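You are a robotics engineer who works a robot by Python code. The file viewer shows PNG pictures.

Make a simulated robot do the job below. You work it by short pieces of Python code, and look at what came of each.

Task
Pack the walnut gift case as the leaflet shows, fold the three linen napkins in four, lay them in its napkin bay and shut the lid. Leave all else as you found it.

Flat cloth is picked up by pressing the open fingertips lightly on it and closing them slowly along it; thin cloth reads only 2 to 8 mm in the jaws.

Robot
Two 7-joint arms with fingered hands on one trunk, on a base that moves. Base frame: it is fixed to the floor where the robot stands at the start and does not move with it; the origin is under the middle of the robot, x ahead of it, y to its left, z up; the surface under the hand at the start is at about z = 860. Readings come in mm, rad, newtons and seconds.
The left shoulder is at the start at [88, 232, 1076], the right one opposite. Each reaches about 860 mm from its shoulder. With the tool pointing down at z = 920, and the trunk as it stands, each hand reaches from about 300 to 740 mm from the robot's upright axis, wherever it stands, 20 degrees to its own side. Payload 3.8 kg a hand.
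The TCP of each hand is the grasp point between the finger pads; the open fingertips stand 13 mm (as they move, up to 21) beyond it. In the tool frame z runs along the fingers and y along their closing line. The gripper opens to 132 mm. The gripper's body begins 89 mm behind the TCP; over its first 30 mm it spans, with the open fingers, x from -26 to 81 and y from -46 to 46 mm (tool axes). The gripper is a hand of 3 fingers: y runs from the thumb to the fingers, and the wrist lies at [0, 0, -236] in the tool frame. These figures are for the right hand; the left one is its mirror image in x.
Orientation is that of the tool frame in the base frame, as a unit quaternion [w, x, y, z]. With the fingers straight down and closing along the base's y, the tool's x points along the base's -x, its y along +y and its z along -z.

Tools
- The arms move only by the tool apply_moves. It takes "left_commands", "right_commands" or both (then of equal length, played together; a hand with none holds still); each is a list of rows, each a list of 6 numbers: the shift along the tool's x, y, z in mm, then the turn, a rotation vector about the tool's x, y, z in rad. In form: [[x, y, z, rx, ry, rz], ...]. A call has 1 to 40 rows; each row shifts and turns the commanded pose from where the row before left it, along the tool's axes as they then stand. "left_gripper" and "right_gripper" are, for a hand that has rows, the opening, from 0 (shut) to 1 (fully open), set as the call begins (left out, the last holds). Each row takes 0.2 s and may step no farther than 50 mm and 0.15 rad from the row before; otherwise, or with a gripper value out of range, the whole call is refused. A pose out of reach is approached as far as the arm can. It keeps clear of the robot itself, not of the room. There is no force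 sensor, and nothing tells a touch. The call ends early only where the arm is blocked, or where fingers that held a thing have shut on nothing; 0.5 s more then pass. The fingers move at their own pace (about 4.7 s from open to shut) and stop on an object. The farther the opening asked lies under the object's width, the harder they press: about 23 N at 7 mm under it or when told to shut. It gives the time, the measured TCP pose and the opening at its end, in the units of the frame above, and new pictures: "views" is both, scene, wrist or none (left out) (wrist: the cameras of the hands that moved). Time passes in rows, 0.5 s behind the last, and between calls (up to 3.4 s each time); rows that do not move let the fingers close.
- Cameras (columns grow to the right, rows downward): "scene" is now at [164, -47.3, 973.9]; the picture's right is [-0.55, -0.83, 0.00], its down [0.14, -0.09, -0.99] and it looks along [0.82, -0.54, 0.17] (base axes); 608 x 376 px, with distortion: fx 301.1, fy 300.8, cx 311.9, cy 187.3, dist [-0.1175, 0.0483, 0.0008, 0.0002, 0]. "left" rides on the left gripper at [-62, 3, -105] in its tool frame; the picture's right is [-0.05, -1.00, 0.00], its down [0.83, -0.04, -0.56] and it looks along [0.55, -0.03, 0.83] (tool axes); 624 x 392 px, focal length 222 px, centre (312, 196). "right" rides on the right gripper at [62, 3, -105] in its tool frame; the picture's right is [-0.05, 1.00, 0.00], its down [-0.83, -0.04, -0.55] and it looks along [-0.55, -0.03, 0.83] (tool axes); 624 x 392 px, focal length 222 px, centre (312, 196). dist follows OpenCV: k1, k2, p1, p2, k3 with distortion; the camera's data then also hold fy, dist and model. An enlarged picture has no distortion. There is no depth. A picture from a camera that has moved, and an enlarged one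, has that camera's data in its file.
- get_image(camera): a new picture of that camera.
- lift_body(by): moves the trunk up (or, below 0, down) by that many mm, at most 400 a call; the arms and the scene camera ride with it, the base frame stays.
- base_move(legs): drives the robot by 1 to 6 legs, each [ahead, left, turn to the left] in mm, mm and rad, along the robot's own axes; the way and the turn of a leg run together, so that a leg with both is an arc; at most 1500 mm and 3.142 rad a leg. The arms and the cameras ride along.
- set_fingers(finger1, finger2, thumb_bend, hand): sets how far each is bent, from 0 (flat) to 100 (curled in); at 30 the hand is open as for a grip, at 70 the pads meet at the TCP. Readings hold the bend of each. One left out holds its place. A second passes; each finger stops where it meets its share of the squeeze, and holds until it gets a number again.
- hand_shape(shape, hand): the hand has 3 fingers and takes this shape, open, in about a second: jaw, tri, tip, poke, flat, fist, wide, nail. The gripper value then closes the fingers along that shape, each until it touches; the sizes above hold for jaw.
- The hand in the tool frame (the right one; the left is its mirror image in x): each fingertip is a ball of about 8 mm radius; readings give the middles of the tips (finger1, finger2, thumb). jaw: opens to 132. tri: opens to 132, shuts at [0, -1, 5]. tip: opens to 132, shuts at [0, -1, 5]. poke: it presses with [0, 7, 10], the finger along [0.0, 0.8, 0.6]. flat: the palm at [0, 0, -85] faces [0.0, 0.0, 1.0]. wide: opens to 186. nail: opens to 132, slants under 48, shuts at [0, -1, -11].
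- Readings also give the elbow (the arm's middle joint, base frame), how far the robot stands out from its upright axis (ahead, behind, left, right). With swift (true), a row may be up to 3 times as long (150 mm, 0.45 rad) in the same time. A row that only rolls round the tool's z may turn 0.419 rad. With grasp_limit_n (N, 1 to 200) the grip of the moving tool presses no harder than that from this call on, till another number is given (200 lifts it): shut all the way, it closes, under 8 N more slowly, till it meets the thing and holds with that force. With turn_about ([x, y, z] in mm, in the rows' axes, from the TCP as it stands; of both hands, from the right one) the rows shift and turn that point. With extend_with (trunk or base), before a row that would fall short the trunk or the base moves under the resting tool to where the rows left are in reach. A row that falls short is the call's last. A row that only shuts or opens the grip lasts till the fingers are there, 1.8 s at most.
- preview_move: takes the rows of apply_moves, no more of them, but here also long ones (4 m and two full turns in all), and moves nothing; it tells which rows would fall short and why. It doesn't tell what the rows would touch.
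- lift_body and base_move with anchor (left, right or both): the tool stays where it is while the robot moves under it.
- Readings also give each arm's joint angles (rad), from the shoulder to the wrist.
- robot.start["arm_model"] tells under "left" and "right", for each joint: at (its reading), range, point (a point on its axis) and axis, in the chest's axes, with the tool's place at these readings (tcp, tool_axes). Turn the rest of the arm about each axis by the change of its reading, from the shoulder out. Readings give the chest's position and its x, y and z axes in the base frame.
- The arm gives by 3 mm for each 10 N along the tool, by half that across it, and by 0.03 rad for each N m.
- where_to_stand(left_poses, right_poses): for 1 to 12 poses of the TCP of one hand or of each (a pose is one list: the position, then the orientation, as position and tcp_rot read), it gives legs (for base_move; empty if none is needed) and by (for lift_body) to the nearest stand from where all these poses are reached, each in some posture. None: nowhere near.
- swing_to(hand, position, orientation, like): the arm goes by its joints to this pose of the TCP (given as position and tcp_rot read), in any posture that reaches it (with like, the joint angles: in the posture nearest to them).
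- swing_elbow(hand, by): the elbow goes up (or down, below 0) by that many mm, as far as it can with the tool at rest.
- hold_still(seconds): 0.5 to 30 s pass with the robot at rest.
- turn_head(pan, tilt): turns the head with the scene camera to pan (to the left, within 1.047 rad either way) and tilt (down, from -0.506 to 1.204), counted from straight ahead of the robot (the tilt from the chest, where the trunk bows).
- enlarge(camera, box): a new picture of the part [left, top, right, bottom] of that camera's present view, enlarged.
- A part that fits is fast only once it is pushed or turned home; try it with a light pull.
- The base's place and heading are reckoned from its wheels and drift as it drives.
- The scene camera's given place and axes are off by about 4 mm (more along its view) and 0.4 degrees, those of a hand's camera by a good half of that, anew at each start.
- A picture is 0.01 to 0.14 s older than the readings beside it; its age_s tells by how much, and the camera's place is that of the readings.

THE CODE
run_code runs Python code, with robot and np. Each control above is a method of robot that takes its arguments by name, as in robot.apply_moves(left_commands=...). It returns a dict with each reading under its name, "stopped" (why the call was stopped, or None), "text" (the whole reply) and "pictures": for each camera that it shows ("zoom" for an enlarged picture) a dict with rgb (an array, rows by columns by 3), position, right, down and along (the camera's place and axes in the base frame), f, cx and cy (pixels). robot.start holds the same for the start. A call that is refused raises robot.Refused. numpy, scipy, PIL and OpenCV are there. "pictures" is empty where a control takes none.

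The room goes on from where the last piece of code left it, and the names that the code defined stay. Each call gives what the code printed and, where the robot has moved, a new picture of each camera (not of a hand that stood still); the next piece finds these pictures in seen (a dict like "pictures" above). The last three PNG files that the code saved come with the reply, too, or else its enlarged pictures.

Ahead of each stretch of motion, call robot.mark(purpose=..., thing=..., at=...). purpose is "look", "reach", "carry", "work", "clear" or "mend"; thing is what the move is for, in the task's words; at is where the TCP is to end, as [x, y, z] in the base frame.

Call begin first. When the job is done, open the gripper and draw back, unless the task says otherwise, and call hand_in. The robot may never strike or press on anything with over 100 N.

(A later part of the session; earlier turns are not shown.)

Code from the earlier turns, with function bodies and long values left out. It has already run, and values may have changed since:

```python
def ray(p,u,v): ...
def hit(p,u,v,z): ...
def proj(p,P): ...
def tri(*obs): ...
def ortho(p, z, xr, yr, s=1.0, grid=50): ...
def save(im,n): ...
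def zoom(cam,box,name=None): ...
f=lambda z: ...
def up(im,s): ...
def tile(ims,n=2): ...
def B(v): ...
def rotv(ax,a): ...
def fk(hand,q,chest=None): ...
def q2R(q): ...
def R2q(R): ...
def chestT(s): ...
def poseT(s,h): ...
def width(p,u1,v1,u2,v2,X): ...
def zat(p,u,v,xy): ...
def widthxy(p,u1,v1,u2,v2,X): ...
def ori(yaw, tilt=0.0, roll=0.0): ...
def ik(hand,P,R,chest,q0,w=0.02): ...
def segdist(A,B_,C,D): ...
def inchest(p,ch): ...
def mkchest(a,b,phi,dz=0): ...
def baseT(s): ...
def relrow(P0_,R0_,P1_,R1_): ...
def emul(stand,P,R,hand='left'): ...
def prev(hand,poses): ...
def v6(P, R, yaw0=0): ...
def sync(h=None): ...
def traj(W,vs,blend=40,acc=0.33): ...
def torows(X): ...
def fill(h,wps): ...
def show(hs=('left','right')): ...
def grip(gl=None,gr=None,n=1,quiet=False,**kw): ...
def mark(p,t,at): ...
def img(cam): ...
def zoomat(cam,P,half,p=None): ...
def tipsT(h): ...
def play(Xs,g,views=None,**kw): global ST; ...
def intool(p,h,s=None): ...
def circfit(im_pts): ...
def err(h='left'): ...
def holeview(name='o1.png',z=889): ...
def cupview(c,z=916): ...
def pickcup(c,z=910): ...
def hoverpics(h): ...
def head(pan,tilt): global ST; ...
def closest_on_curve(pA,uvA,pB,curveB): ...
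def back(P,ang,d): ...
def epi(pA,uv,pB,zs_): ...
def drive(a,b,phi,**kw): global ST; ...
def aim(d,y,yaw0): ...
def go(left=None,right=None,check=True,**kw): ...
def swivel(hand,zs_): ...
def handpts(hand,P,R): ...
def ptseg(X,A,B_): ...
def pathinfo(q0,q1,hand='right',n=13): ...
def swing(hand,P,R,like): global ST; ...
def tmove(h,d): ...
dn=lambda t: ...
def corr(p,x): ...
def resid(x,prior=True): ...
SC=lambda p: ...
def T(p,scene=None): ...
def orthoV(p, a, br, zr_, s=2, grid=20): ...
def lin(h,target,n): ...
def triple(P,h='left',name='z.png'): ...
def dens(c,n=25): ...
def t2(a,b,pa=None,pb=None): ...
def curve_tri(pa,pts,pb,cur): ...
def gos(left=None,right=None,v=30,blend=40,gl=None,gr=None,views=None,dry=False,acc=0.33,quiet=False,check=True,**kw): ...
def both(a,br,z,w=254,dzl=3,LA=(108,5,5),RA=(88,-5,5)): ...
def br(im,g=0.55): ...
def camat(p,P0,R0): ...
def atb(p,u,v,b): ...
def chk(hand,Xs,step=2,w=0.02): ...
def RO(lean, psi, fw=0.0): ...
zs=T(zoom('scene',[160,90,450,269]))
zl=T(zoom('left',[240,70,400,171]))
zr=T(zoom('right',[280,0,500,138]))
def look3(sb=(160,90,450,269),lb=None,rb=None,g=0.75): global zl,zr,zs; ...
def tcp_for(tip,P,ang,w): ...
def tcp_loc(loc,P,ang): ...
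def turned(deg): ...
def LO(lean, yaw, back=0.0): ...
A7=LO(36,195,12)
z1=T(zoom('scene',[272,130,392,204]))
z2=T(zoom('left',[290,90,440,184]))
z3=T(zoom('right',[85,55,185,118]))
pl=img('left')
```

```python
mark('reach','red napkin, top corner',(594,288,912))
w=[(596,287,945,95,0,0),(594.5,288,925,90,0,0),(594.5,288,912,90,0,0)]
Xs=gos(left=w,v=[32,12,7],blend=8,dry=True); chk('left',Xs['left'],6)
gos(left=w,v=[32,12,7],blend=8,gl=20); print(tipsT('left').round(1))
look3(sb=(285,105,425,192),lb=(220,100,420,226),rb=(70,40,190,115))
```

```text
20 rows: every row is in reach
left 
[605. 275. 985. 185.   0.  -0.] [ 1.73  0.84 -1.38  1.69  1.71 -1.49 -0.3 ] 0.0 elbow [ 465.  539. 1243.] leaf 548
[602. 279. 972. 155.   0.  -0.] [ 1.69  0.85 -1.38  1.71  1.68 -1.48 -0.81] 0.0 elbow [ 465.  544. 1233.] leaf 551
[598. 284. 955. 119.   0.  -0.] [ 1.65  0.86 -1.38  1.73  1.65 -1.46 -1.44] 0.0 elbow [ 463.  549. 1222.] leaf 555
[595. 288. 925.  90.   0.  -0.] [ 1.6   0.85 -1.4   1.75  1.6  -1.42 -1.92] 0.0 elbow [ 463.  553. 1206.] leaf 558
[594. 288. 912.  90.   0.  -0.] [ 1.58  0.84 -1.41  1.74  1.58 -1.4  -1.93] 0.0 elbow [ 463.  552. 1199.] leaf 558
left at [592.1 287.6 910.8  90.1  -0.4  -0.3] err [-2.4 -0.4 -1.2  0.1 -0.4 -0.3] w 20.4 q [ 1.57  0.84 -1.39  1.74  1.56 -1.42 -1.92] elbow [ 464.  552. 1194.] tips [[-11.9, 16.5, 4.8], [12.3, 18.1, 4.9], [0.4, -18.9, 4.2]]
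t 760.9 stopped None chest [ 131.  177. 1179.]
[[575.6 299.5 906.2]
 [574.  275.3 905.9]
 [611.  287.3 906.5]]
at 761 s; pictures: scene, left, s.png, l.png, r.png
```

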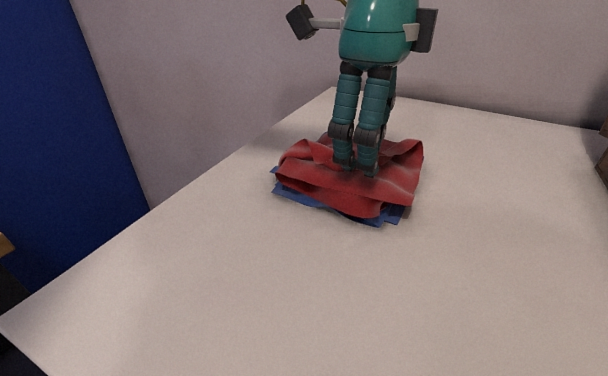

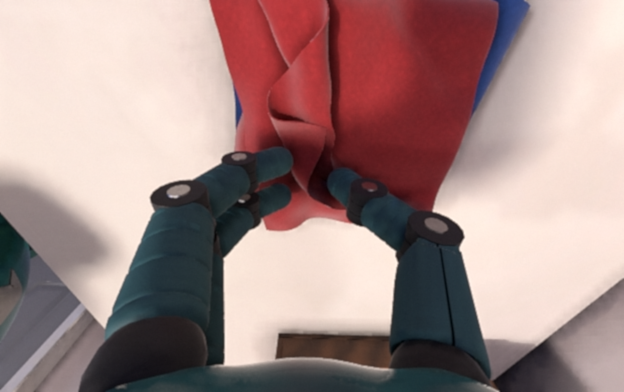

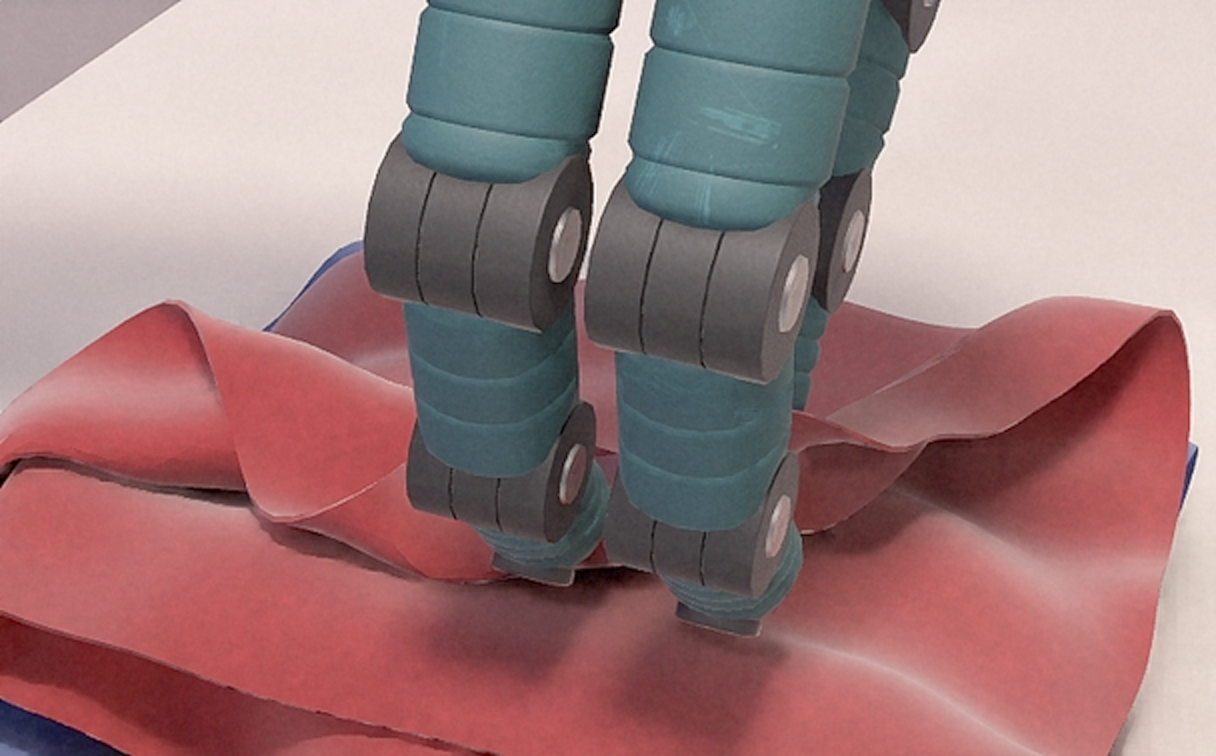

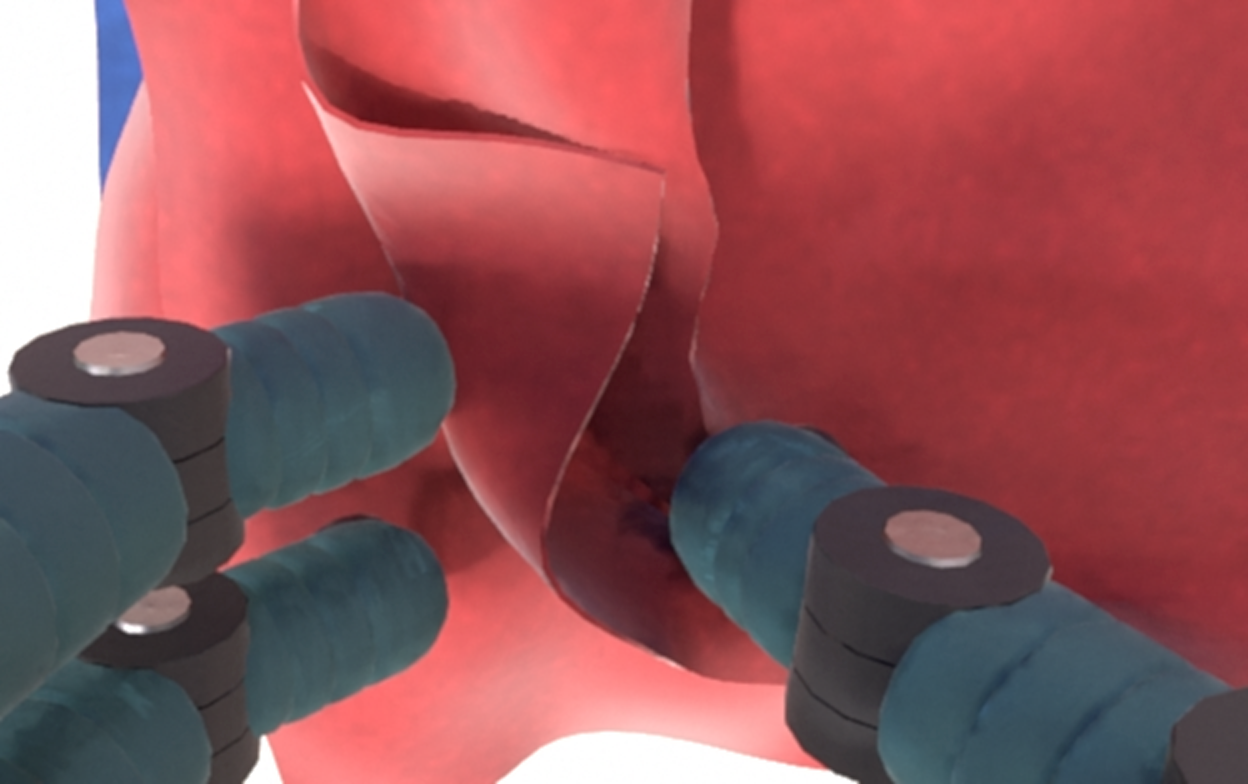

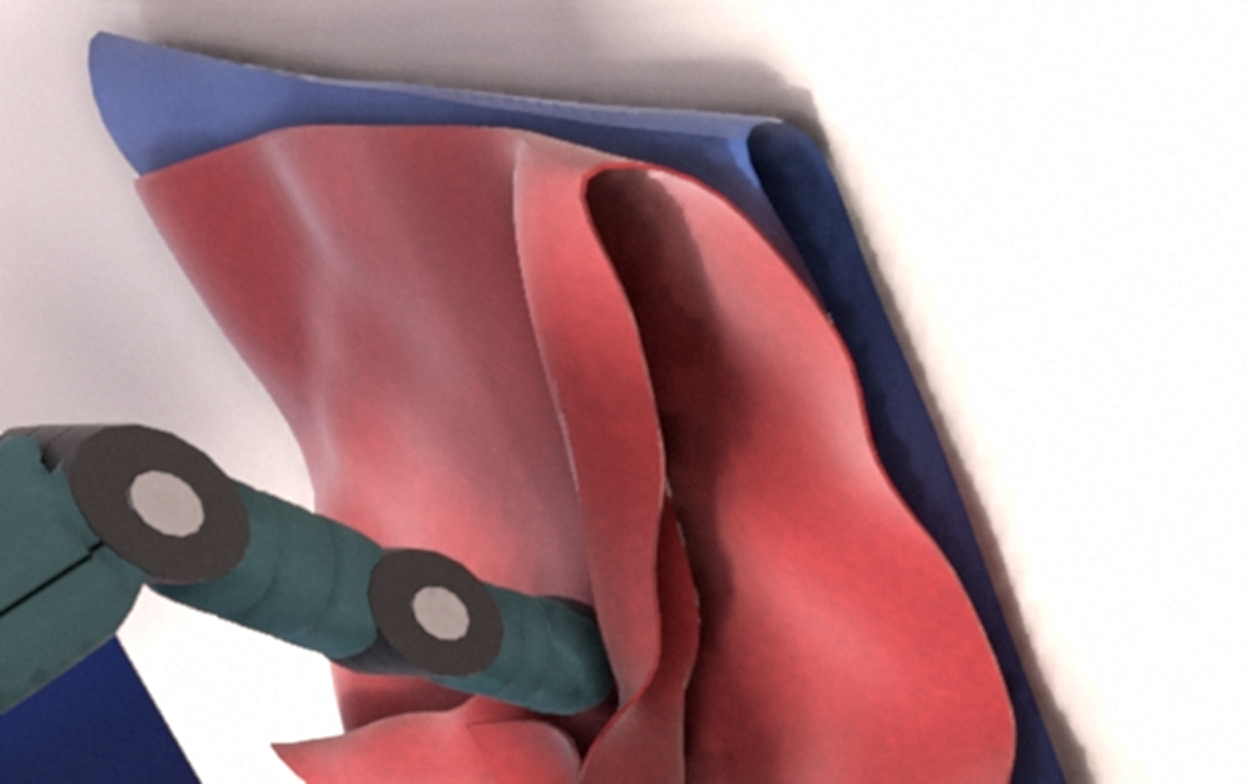

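```python
mark('work','red napkin, top corner',(585,280,925))
X=lin('left',(594.5,288,911)+(90,0,0),2); play({'left':np.concatenate([X,[X[-1]]*3])},{'left':0}); show(['left'])
gos(left=[(586,281,924,105,0,5)],v=20,blend=8); print(tipsT('left').round(1))
look3(sb=(265,105,435,210),lb=(170,40,470,228),rb=(70,40,190,115))
```

```text
left at [592.5 288.1 909.7  90.1  -0.3  -0.2] err [-2.   0.1 -1.3  0.1 -0.3 -0.2] w 0.0 q [ 1.56  0.84 -1.39  1.74  1.56 -1.42 -1.92] elbow [ 464.  552. 1193.] tips [[-12.4, 0.6, 4.4], [11.8, 1.8, 5.1], [-0.3, -0.9, 2.9]]
t 763.5 stopped None chest [ 131.  177. 1179.]
left at [584.1 281.4 923.2 105.2  -0.4   4.9] err [-1.9  0.4 -0.8  0.2 -0.4 -0.1] w 0.0 q [ 1.61  0.85 -1.41  1.86  1.49 -1.42 -1.54] elbow [ 463.  552. 1206.] tips [[-12.4, 0.6, 4.4], [11.8, 1.8, 5.1], [0.1, 0.0, 2.4]]
t 765.1 stopped None chest [ 131.  177. 1179.]
[[580.6 293.3 918.8]
 [585.9 269.7 917.9]
 [584.3 281.4 920.8]]
at 765 s; pictures: scene, left, s.png, l.png, r.png
```

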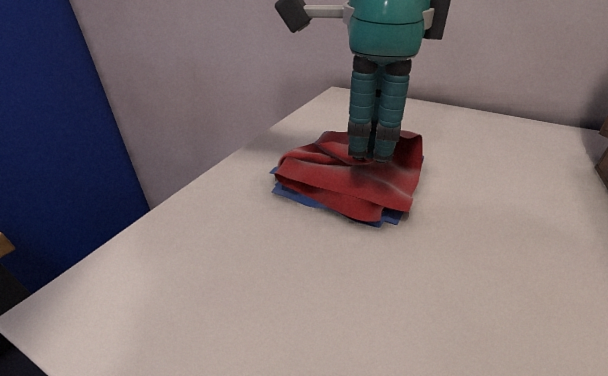

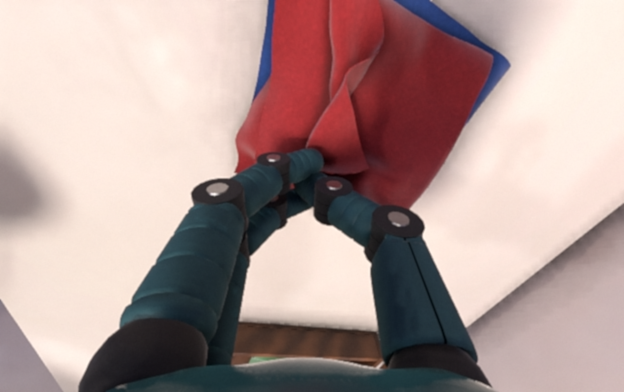

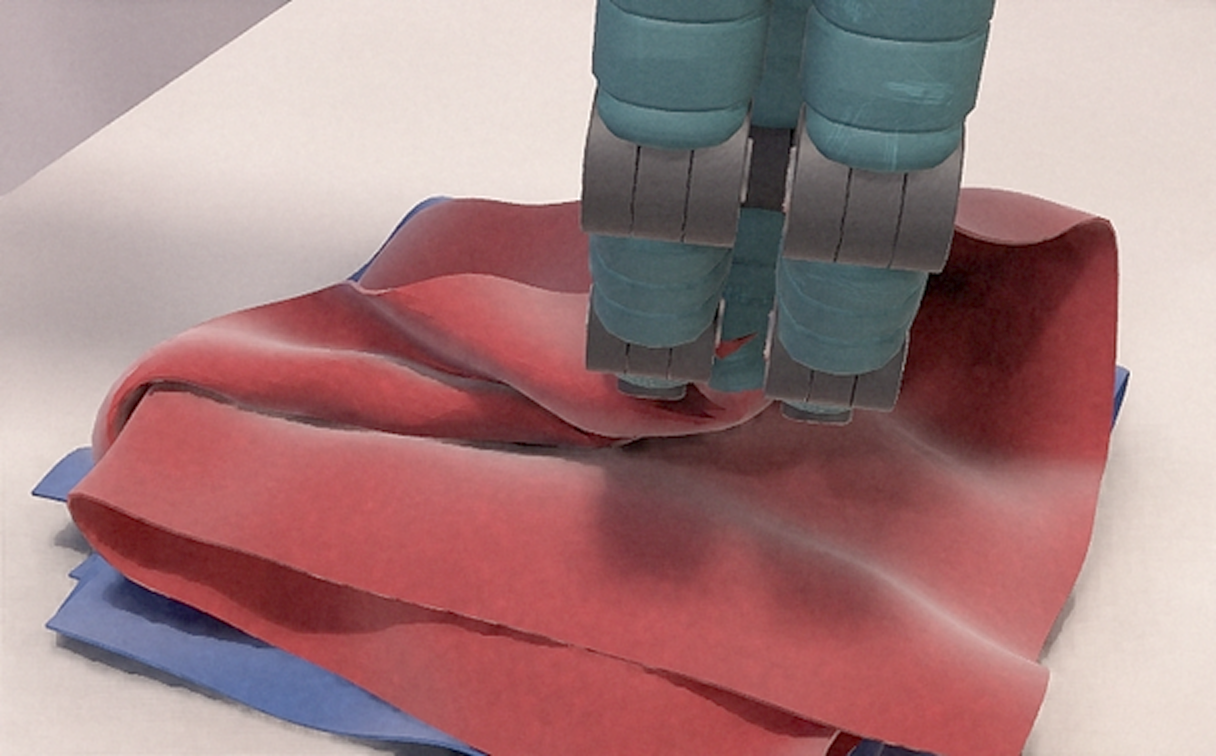

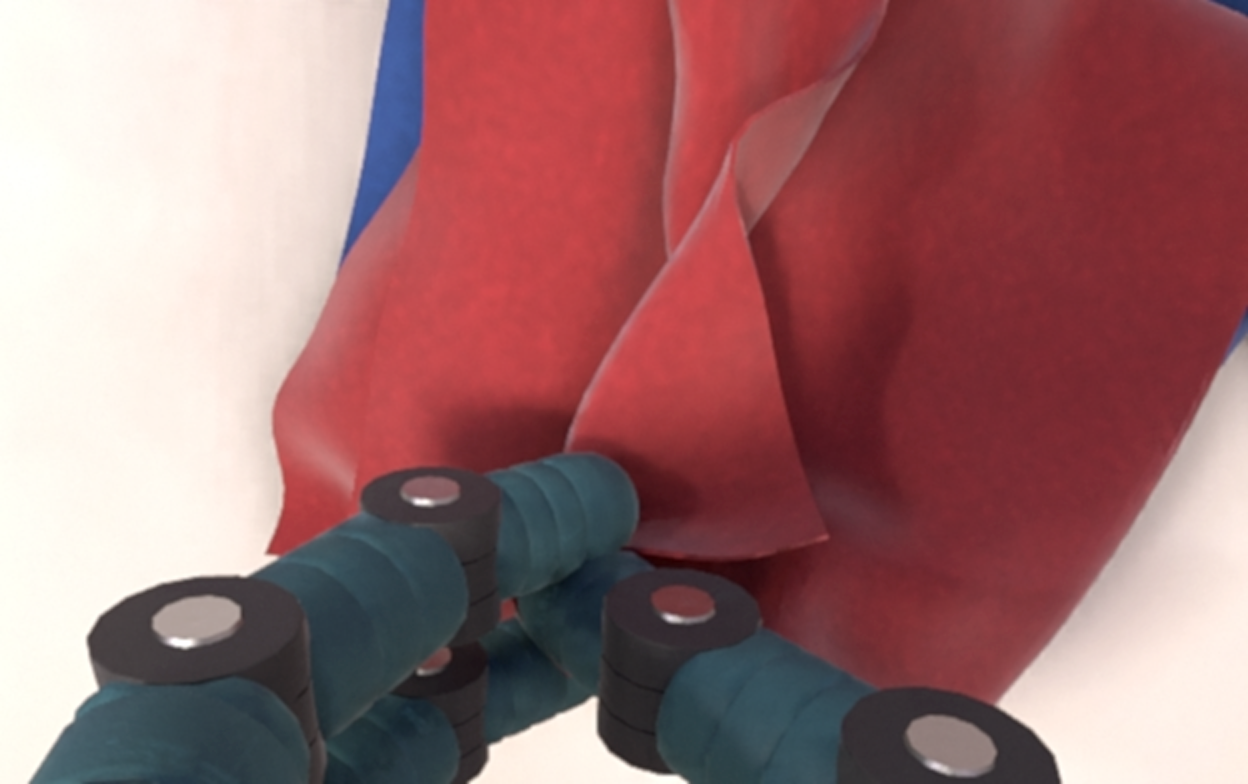

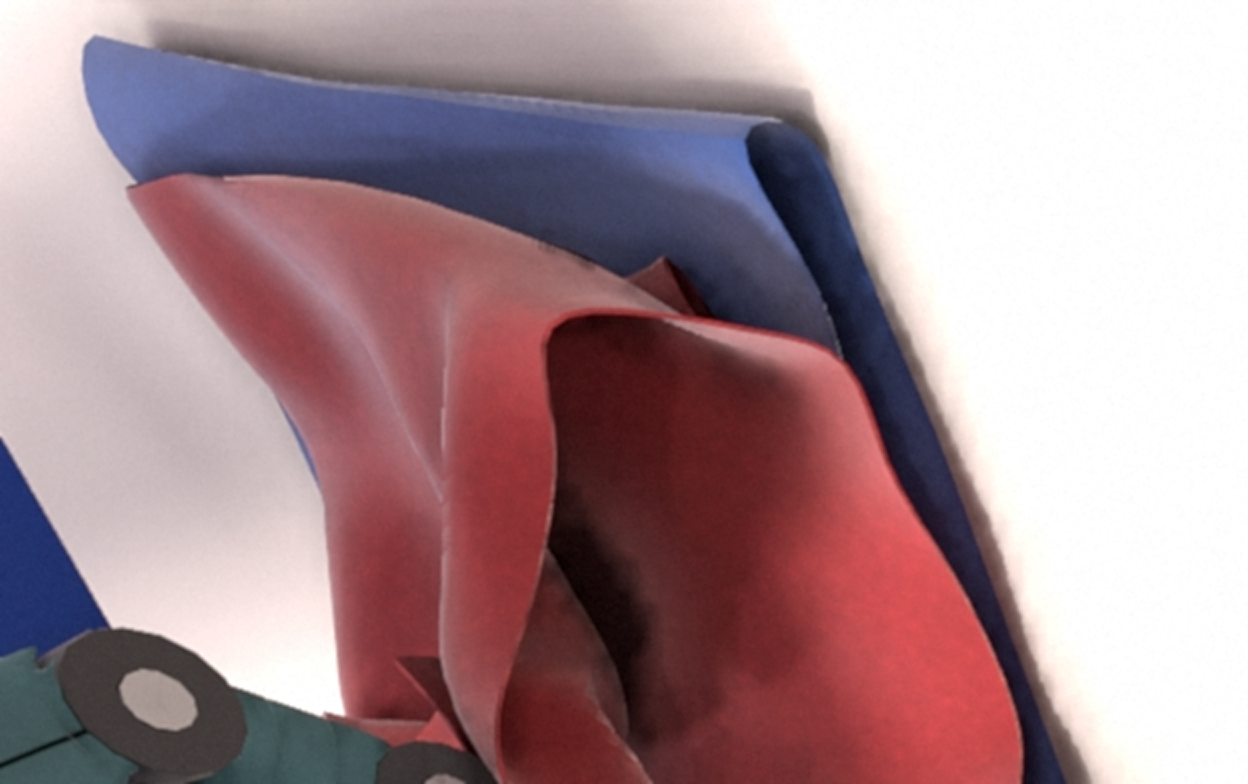

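```python
w=[(592,268,921)+LO(14,140,3),(594,254,912)+LO(34,182,8)]
Xs=gos(left=w,v=28,blend=20,dry=True); chk('left',Xs['left'],5)
mark('work','red napkin, top corner',w[-1])
gos(left=w,v=28,blend=20); print(tipsT('left').round(1))
look3(sb=(260,100,460,224),lb=(130,0,510,239),rb=(60,30,210,124))
```

```text
17 rows: every row is in reach
left 
[586. 281. 924. 105.   0.   5.] [ 1.6   0.85 -1.41  1.85  1.49 -1.41 -1.55] 0.0 elbow [ 463.  553. 1206.] leaf 542
[590. 273. 922. 127.  -5.   9.] [ 1.65  0.74 -1.45  1.77  1.48 -1.53 -1.14] 0.0 elbow [ 478.  515. 1208.] leaf 503
[593. 264. 918. 152.  -4.  20.] [ 1.7   0.59 -1.5   1.67  1.45 -1.66 -0.65] 0.0 elbow [ 490.  467. 1207.] leaf 454
[594. 256. 913. 175.   6.  32.] [ 1.73  0.42 -1.57  1.54  1.4  -1.8  -0.18] 0.0 elbow [ 494.  412. 1198.] leaf 399
[594. 254. 912. 179.   9.  34.] [ 1.73  0.38 -1.59  1.49  1.4  -1.84 -0.09] 0.0 elbow [ 494.  399. 1194.] leaf 389
left at [591.9 253.9 910.9 179.4   8.8  34. ] err [-2.1 -0.1 -1.1  0.2 -0.3 -0.1] w 0.0 q [ 1.78  0.38 -1.65  1.49  1.46 -1.78 -0.08] elbow [ 494.  395. 1208.] tips [[-12.4, 0.6, 4.4], [11.8, 1.8, 5.1], [0.6, 2.1, 2.1]]
t 768.8 stopped None chest [ 131.  177. 1179.]
[[580.3 256.  905.1]
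 [604.4 255.1 907.5]
 [592.9 253.3 908.1]]
at 769 s; pictures: scene, left, s.png, l.png, r.png
```

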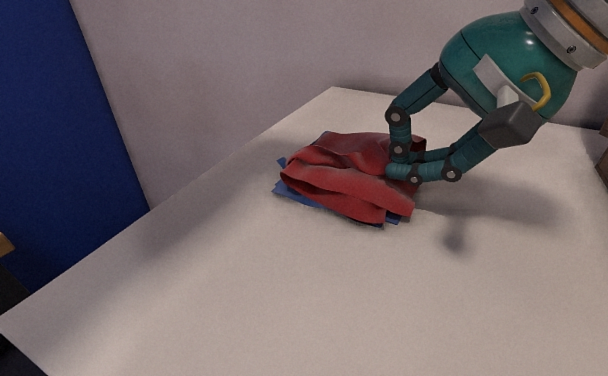

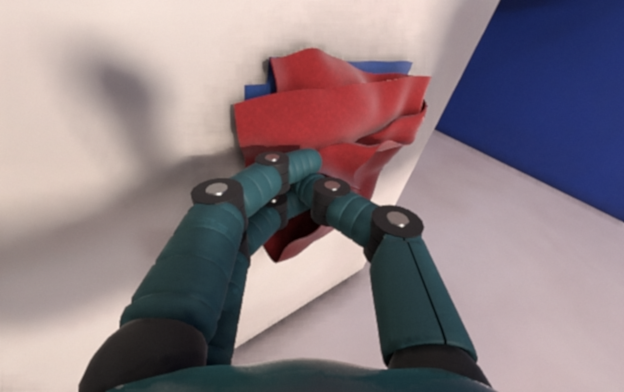

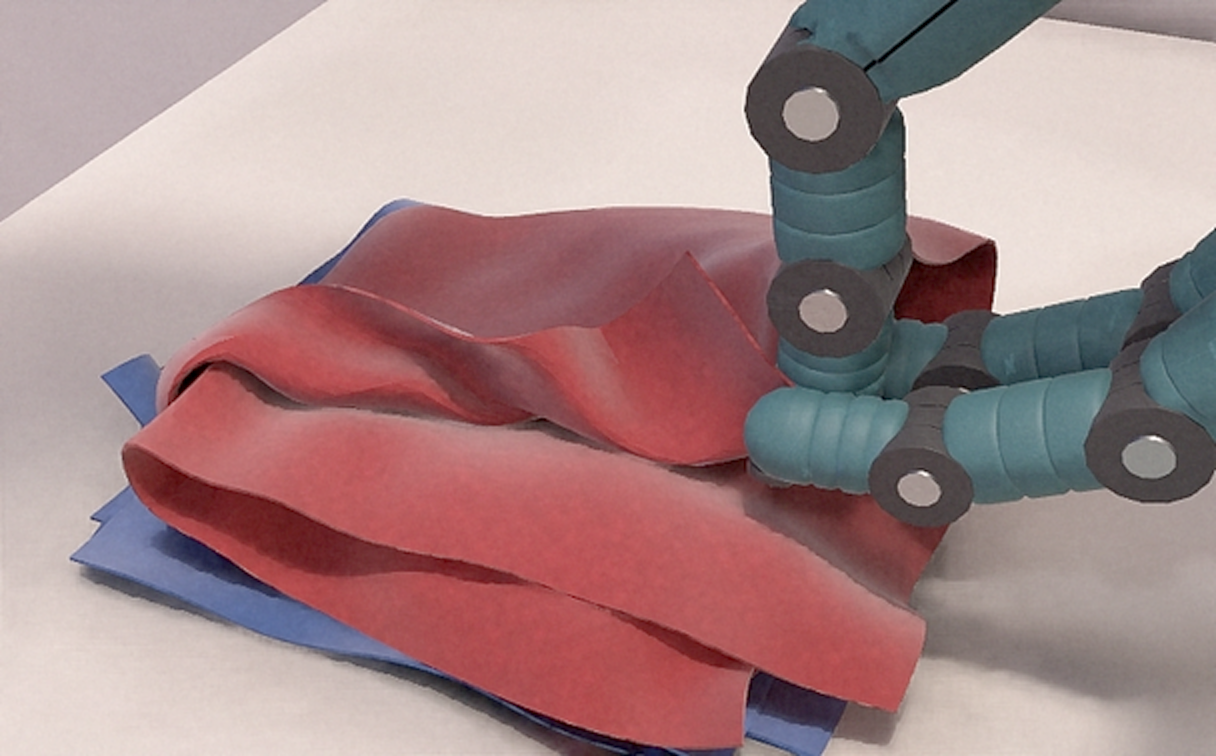

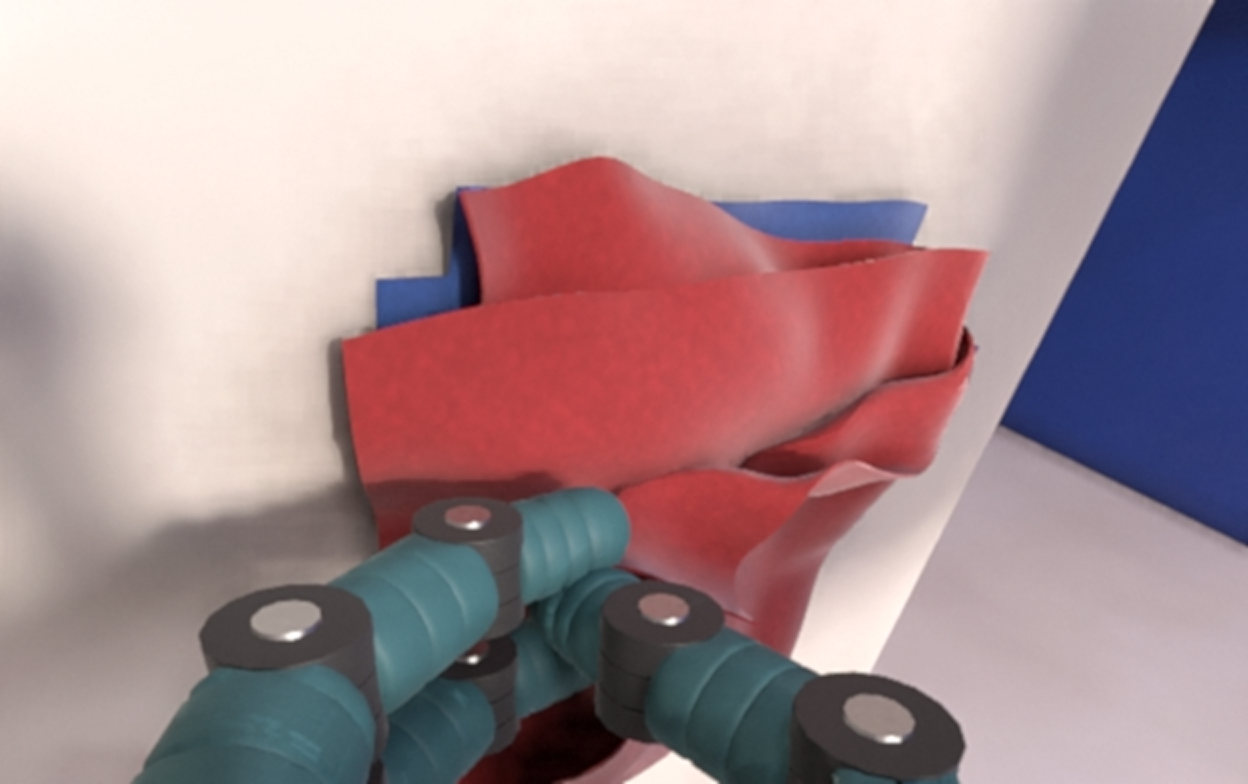

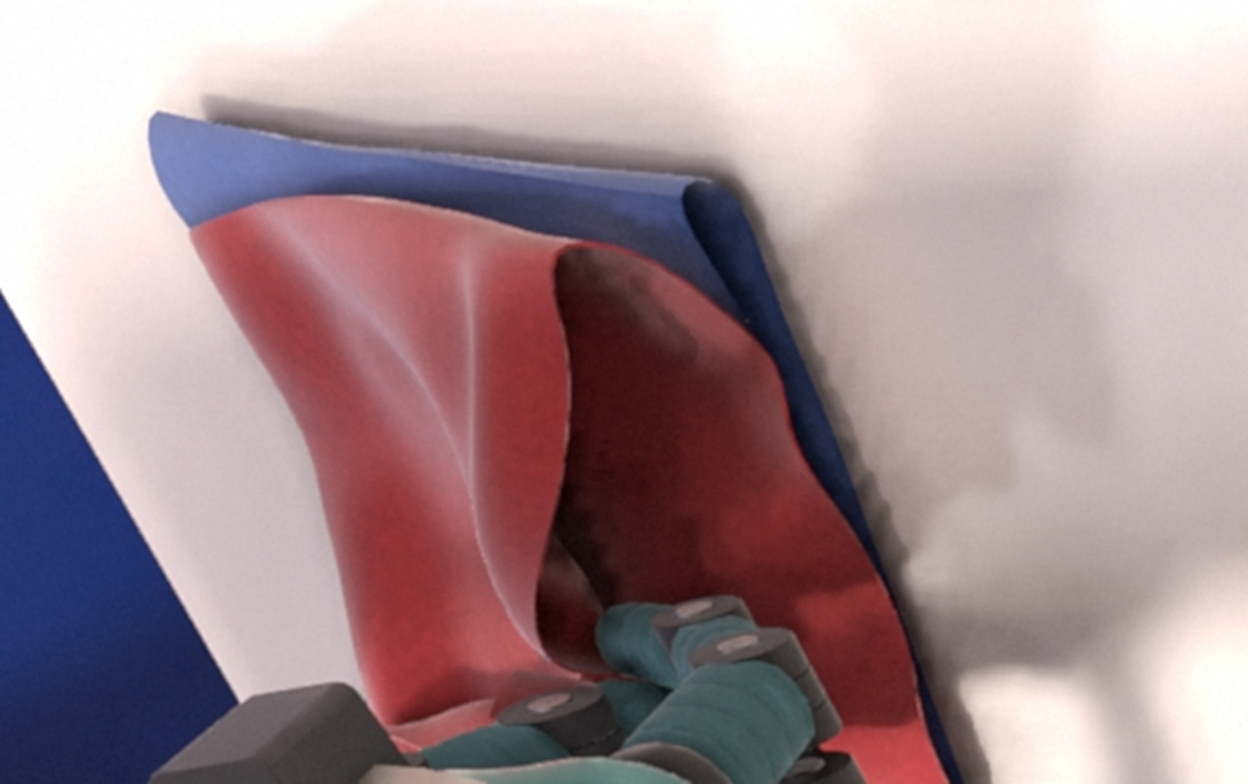

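```python
w=[(600,256,911)+LO(36,252,10)]
Xs=gos(left=w,v=30,blend=20,dry=True); chk('left',Xs['left'],5)
gos(left=w,v=30,blend=20); print(tipsT('left').round(1))
look3(sb=(260,100,460,224),lb=(130,0,510,239),rb=(60,30,210,124))
```

```text
14 rows: every row is in reach
left 
[594. 254. 912. 179.   9.  34.] [ 1.78  0.38 -1.65  1.49  1.46 -1.78 -0.08] 0.0 elbow [ 494.  394. 1209.] leaf 389
[596. 255. 912. 199.  22.  29.] [ 1.77  0.37 -1.65  1.5   1.43 -1.79  0.33] 0.0 elbow [ 494.  395. 1206.] leaf 388
[599. 256. 911. 230.  35.  14.] [ 1.75  0.37 -1.63  1.49  1.4  -1.82  0.84] 0.0 elbow [ 494.  394. 1200.] leaf 386
[600. 256. 911. 252.  38.   1.] [ 1.74  0.36 -1.62  1.48  1.38 -1.84  1.14] 0.0 elbow [ 494.  392. 1196.] leaf 385
left at [597.9 255.9 910.3 251.4  37.9   1.8] err [-2.1 -0.1 -0.7 -0.2  0.1  0.6] w 0.0 q [ 1.81  0.34 -1.71  1.47  1.46 -1.76  1.15] elbow [ 492.  383. 1215.] tips [[-11.9, 1.9, 5.8], [11.6, 3.2, 4.8], [0.6, 2.1, 2.1]]
t 772.0 stopped None chest [ 131.  177. 1180.]
[[597.7 249.9 898.4]
 [604.7 266.5 913.6]
 [600.4 257.  909. ]]
at 772 s; pictures: scene, left, s.png, l.png, r.png
```

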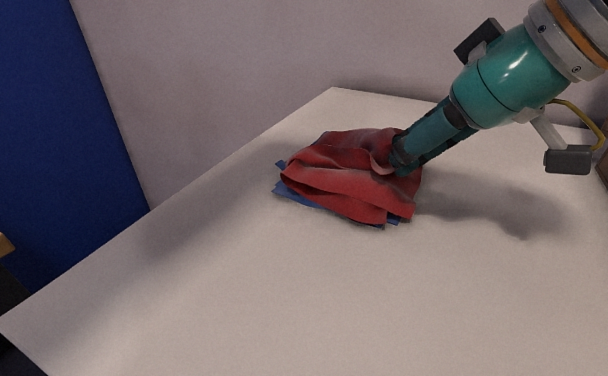

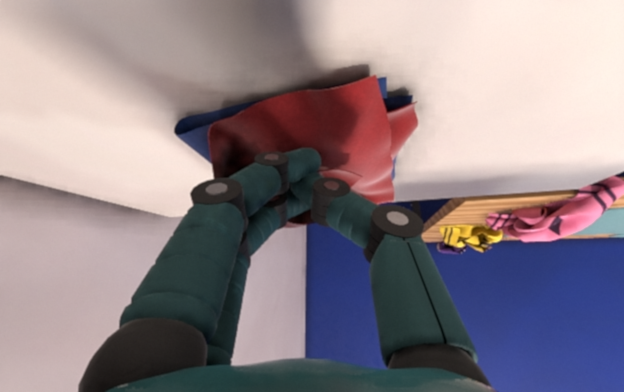

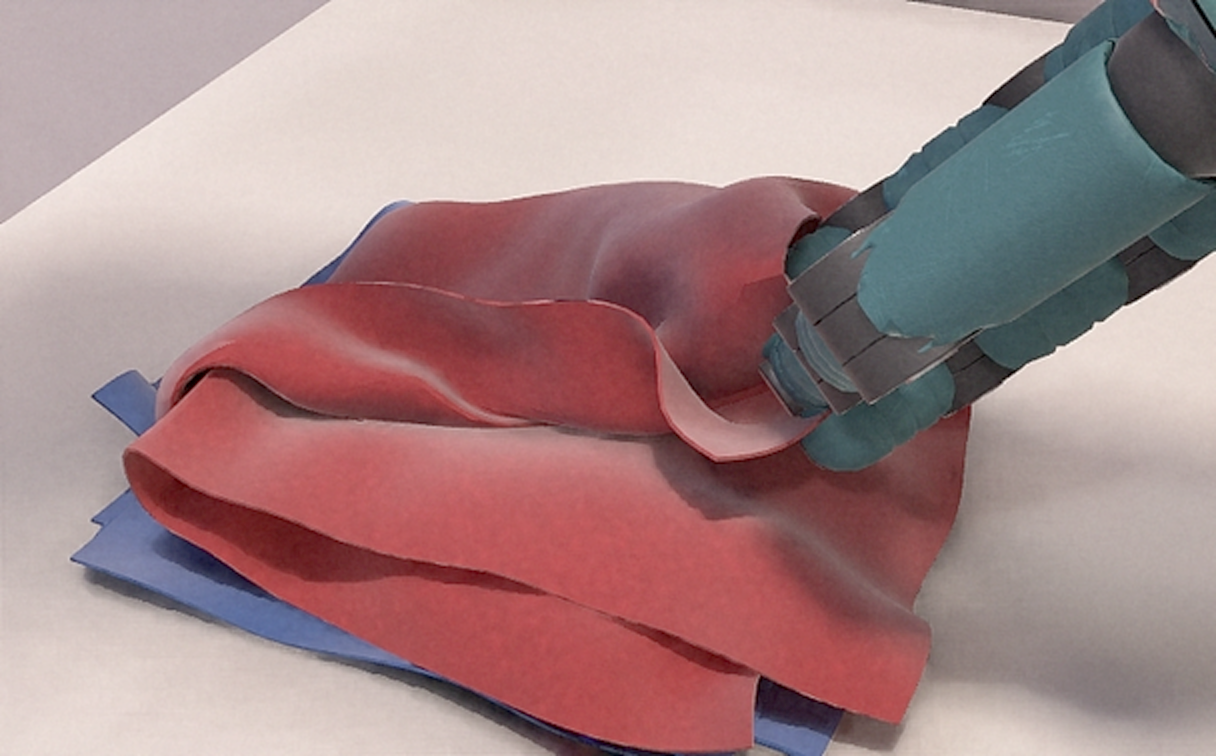

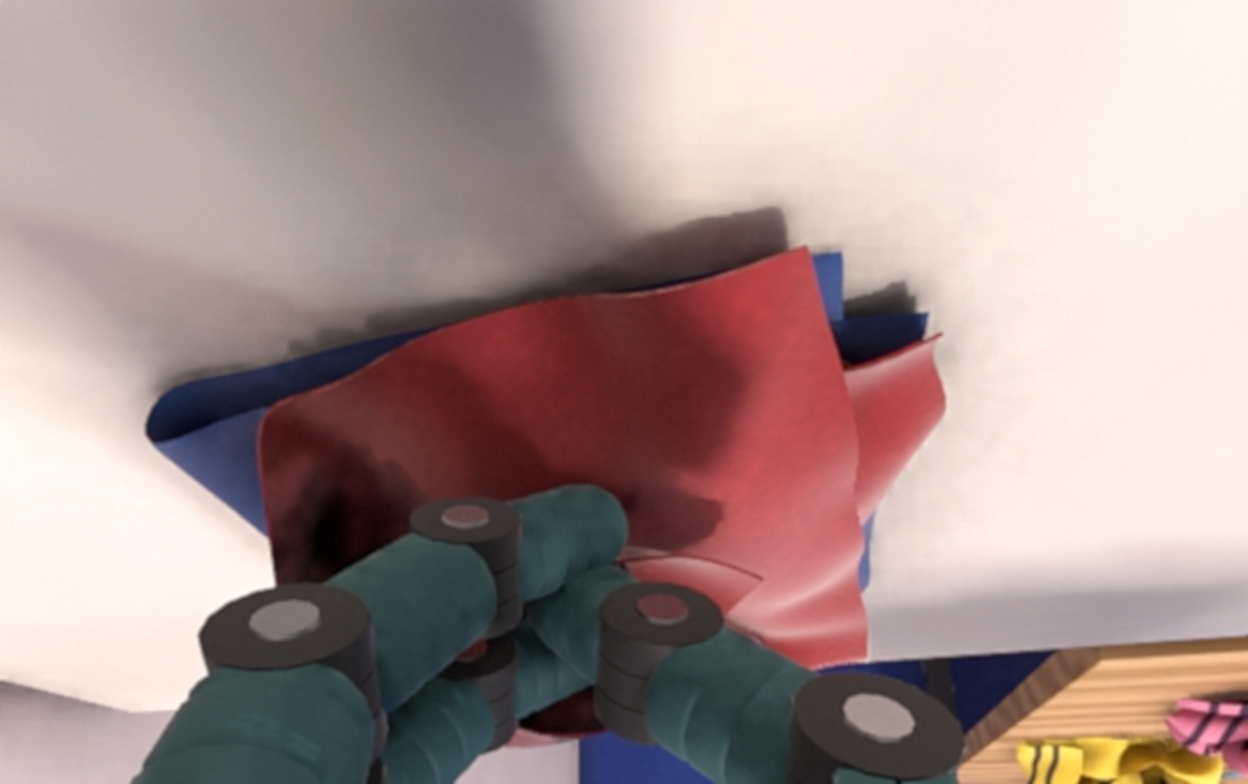

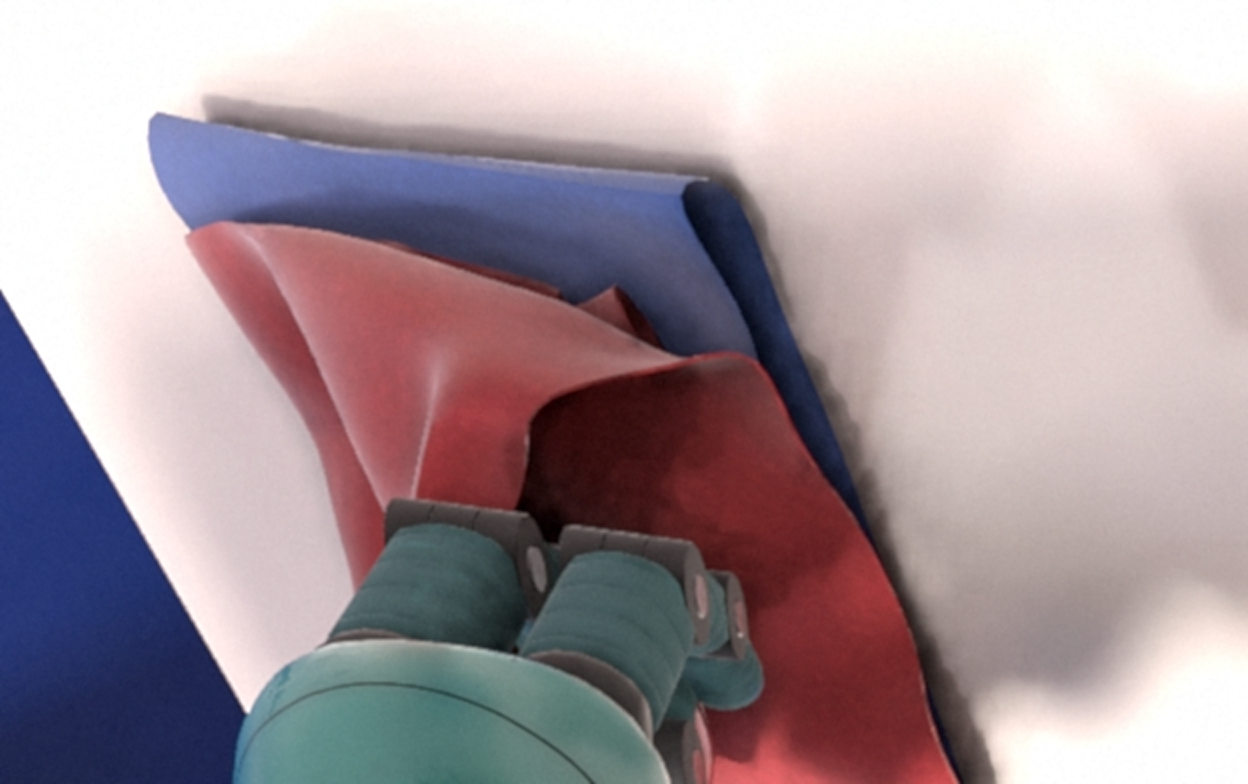

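```python
mark('clear','red napkin',(612,280,975))
play({'left':lin('left',(607,253,909)+LO(36,245,10),7)},{'left':44})
gos(left=[(610,222,915)+LO(33,245,9),(612,225,955)+LO(18,235,5),(612,285,980,215,0,0)],v=26,blend=14)
look3(sb=(250,100,450,224),lb=(150,40,470,241),rb=(60,30,210,124))
```

```text
left at [610.2 284.4 980.1 215.1  -0.1   0.1] err [-1.8 -0.6  0.1  0.1 -0.1  0.1] w 42.9 q [ 1.7   0.86 -1.37  1.68  1.7  -1.49  0.2 ] elbow [ 465.  545. 1236.] tips [[-12.0, 29.5, 5.0], [12.0, 29.5, 4.4], [0.1, -31.0, 3.5]]
t 776.6 stopped None chest [ 131.  177. 1179.]
at 777 s; pictures: scene, left, s.png, l.png, r.png
```

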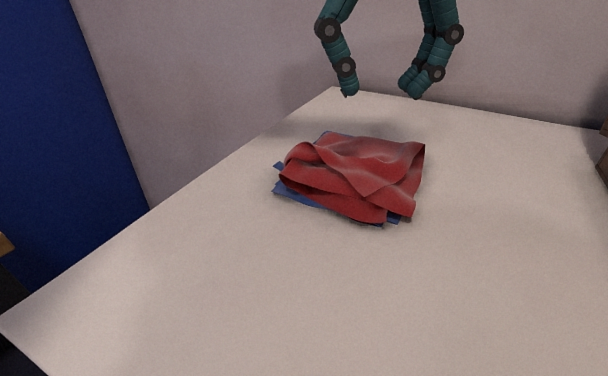

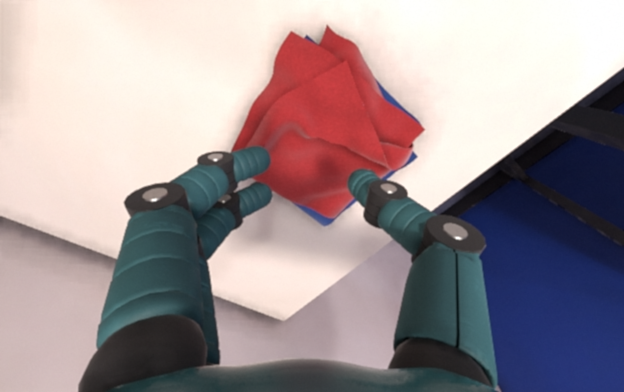

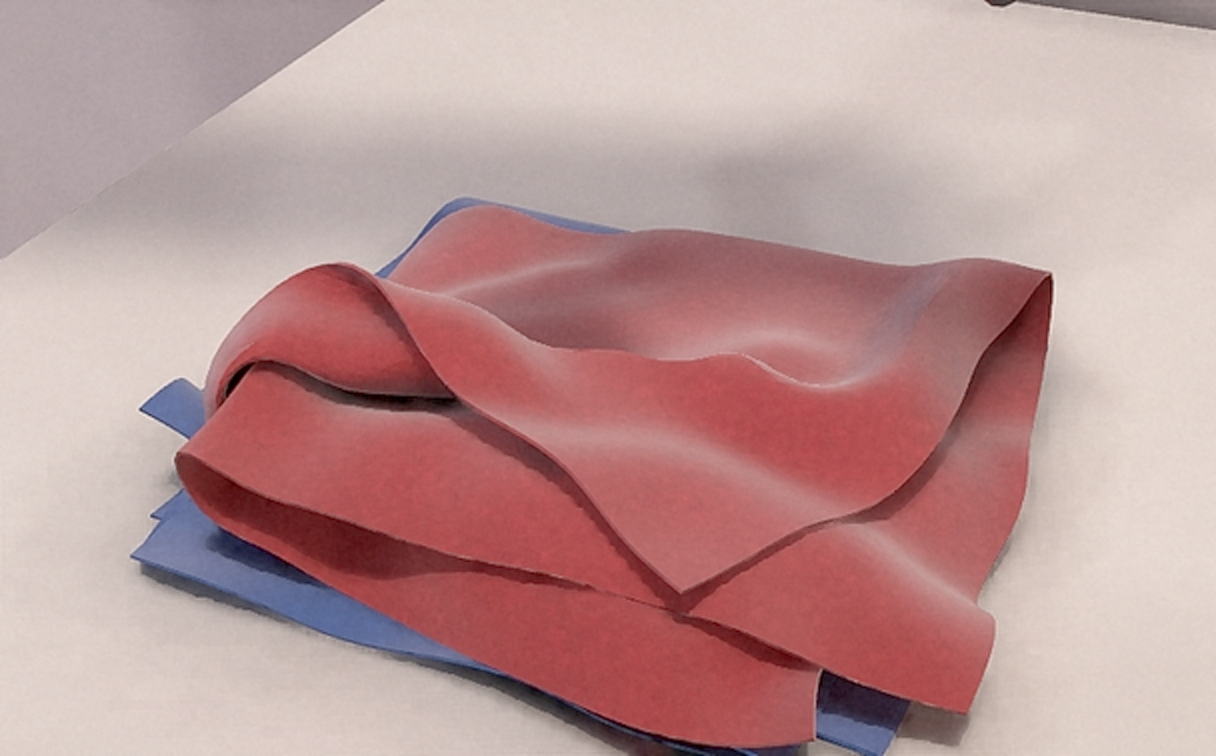

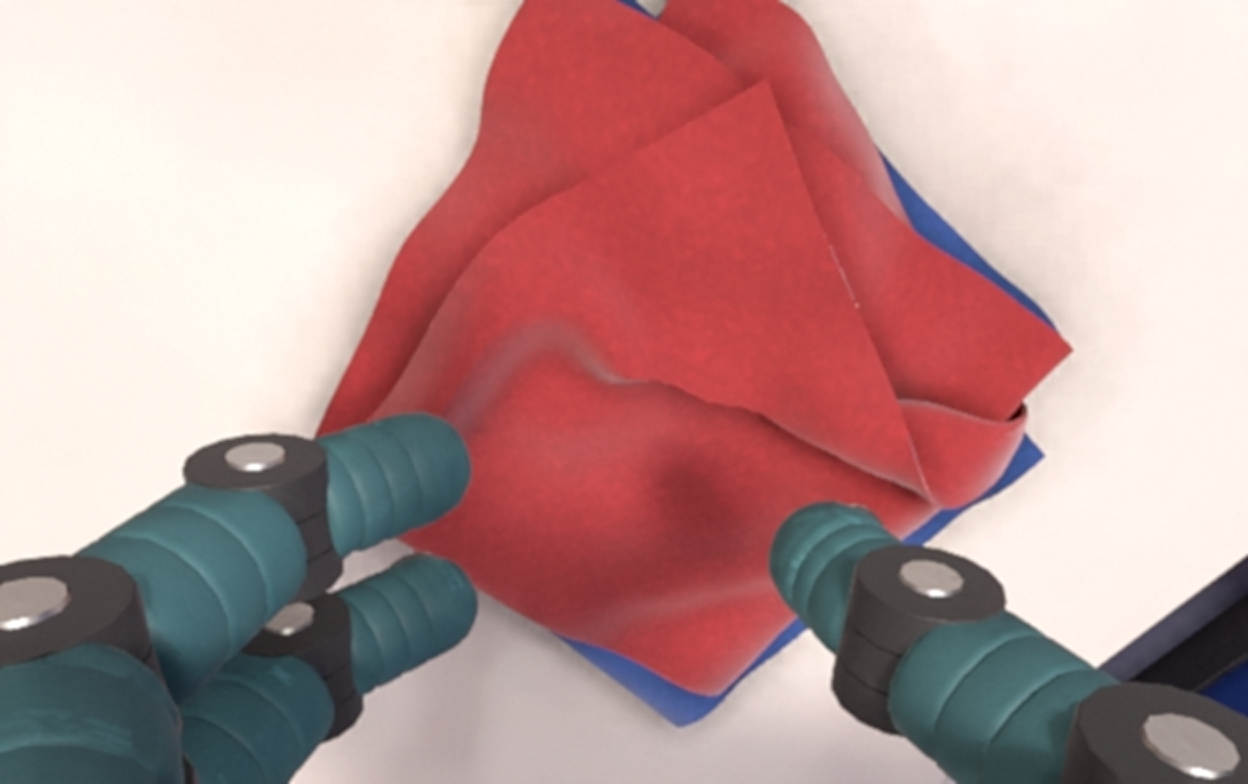

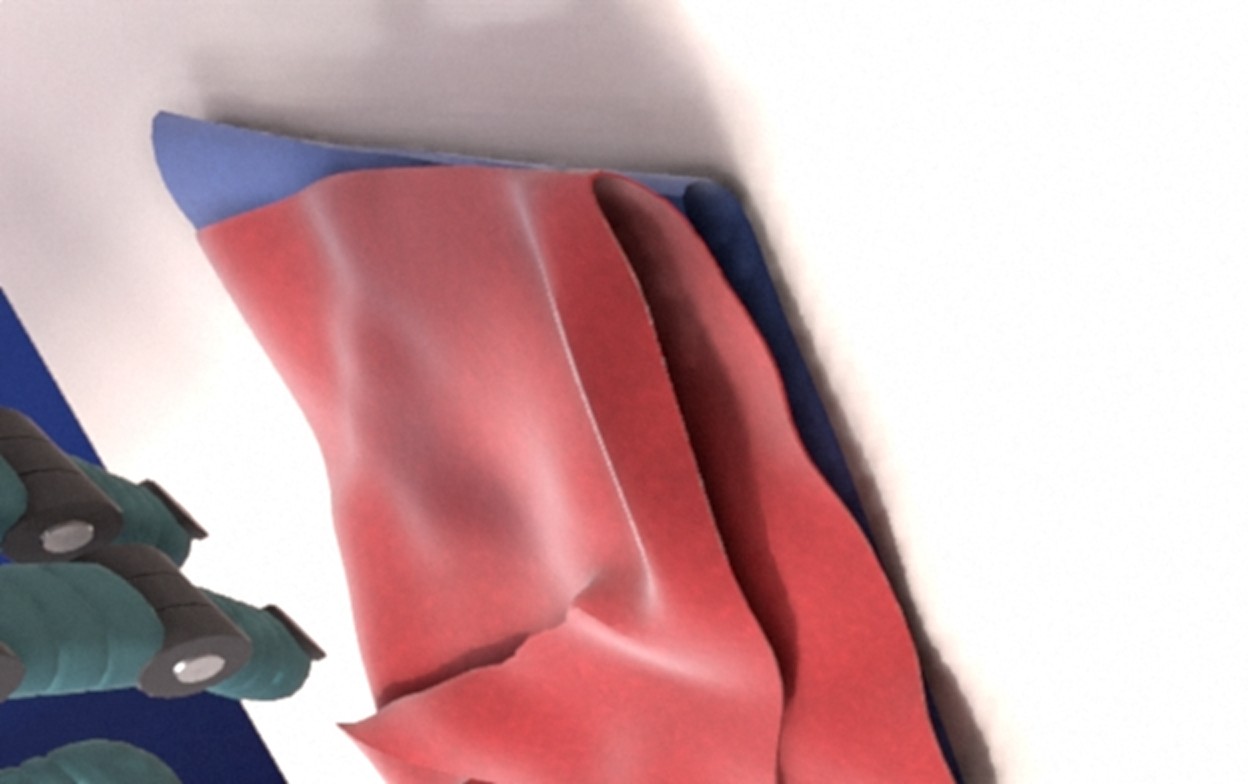

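```python
pl=img('left'); zl2=T(zoom('left',[220,10,440,148]))
print('C',t2((683,591),(768,80),zs,zl),'peak',t2((350,266),(935,503),zs,zl),'spine3',t2((180,455),(1072,349),zs,zl),'P',t2((140,408),(1043,455),zs,zl))
print('D',tri((zs,966/2,712/2),(pl,291,32)),'A',tri((zs,815/2,740/2),(pl,328,26)),'fold end',t2((1051,273),(598,177),zs,zr))
print('far left red',t2((470,208),(712,694),zs,zl),'blue',t2((462,198),(682,727),zs,zl),t2((682,727),(158,112),zl,zr))
save(br(ortho(pl,885,(510,730),(200,420),4),0.8),'o.png')
z1=T(zoom('scene',[268,130,368,192])); save(br(up(z1['rgb'],2),0.6),'s.png')
z2=T(zoom('left',[330,100,430,185])); save(br(up(z2['rgb'],2),0.8),'l.png')
```

```text
C (array([551.71, 274.47, 886.13]), [1.1, 1.1]) peak (array([589.52, 355.06, 909.42]), [0.5, 0.5]) spine3 (array([547.23, 365.33, 888.16]), [1.7, 1.7]) P (array([567.72, 387.2 , 880.43]), [2.0, 2.0])
D (array([563.88, 229.11, 868.59]), [1.0, 1.0]) A (array([543.4 , 249.11, 871.22]), [0.6, 0.6]) fold end (array([681.85, 240.74, 890.66]), [0.2, 0.2])
far left red (array([678.72, 369.55, 880.25]), [0.4, 0.4]) blue (array([701.16, 379.39, 870.29]), [1.7, 1.7]) (array([698.41, 374.78, 875.73]), [0.9, 0.9])
at 777 s; pictures: o.png, s.png, l.png
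```

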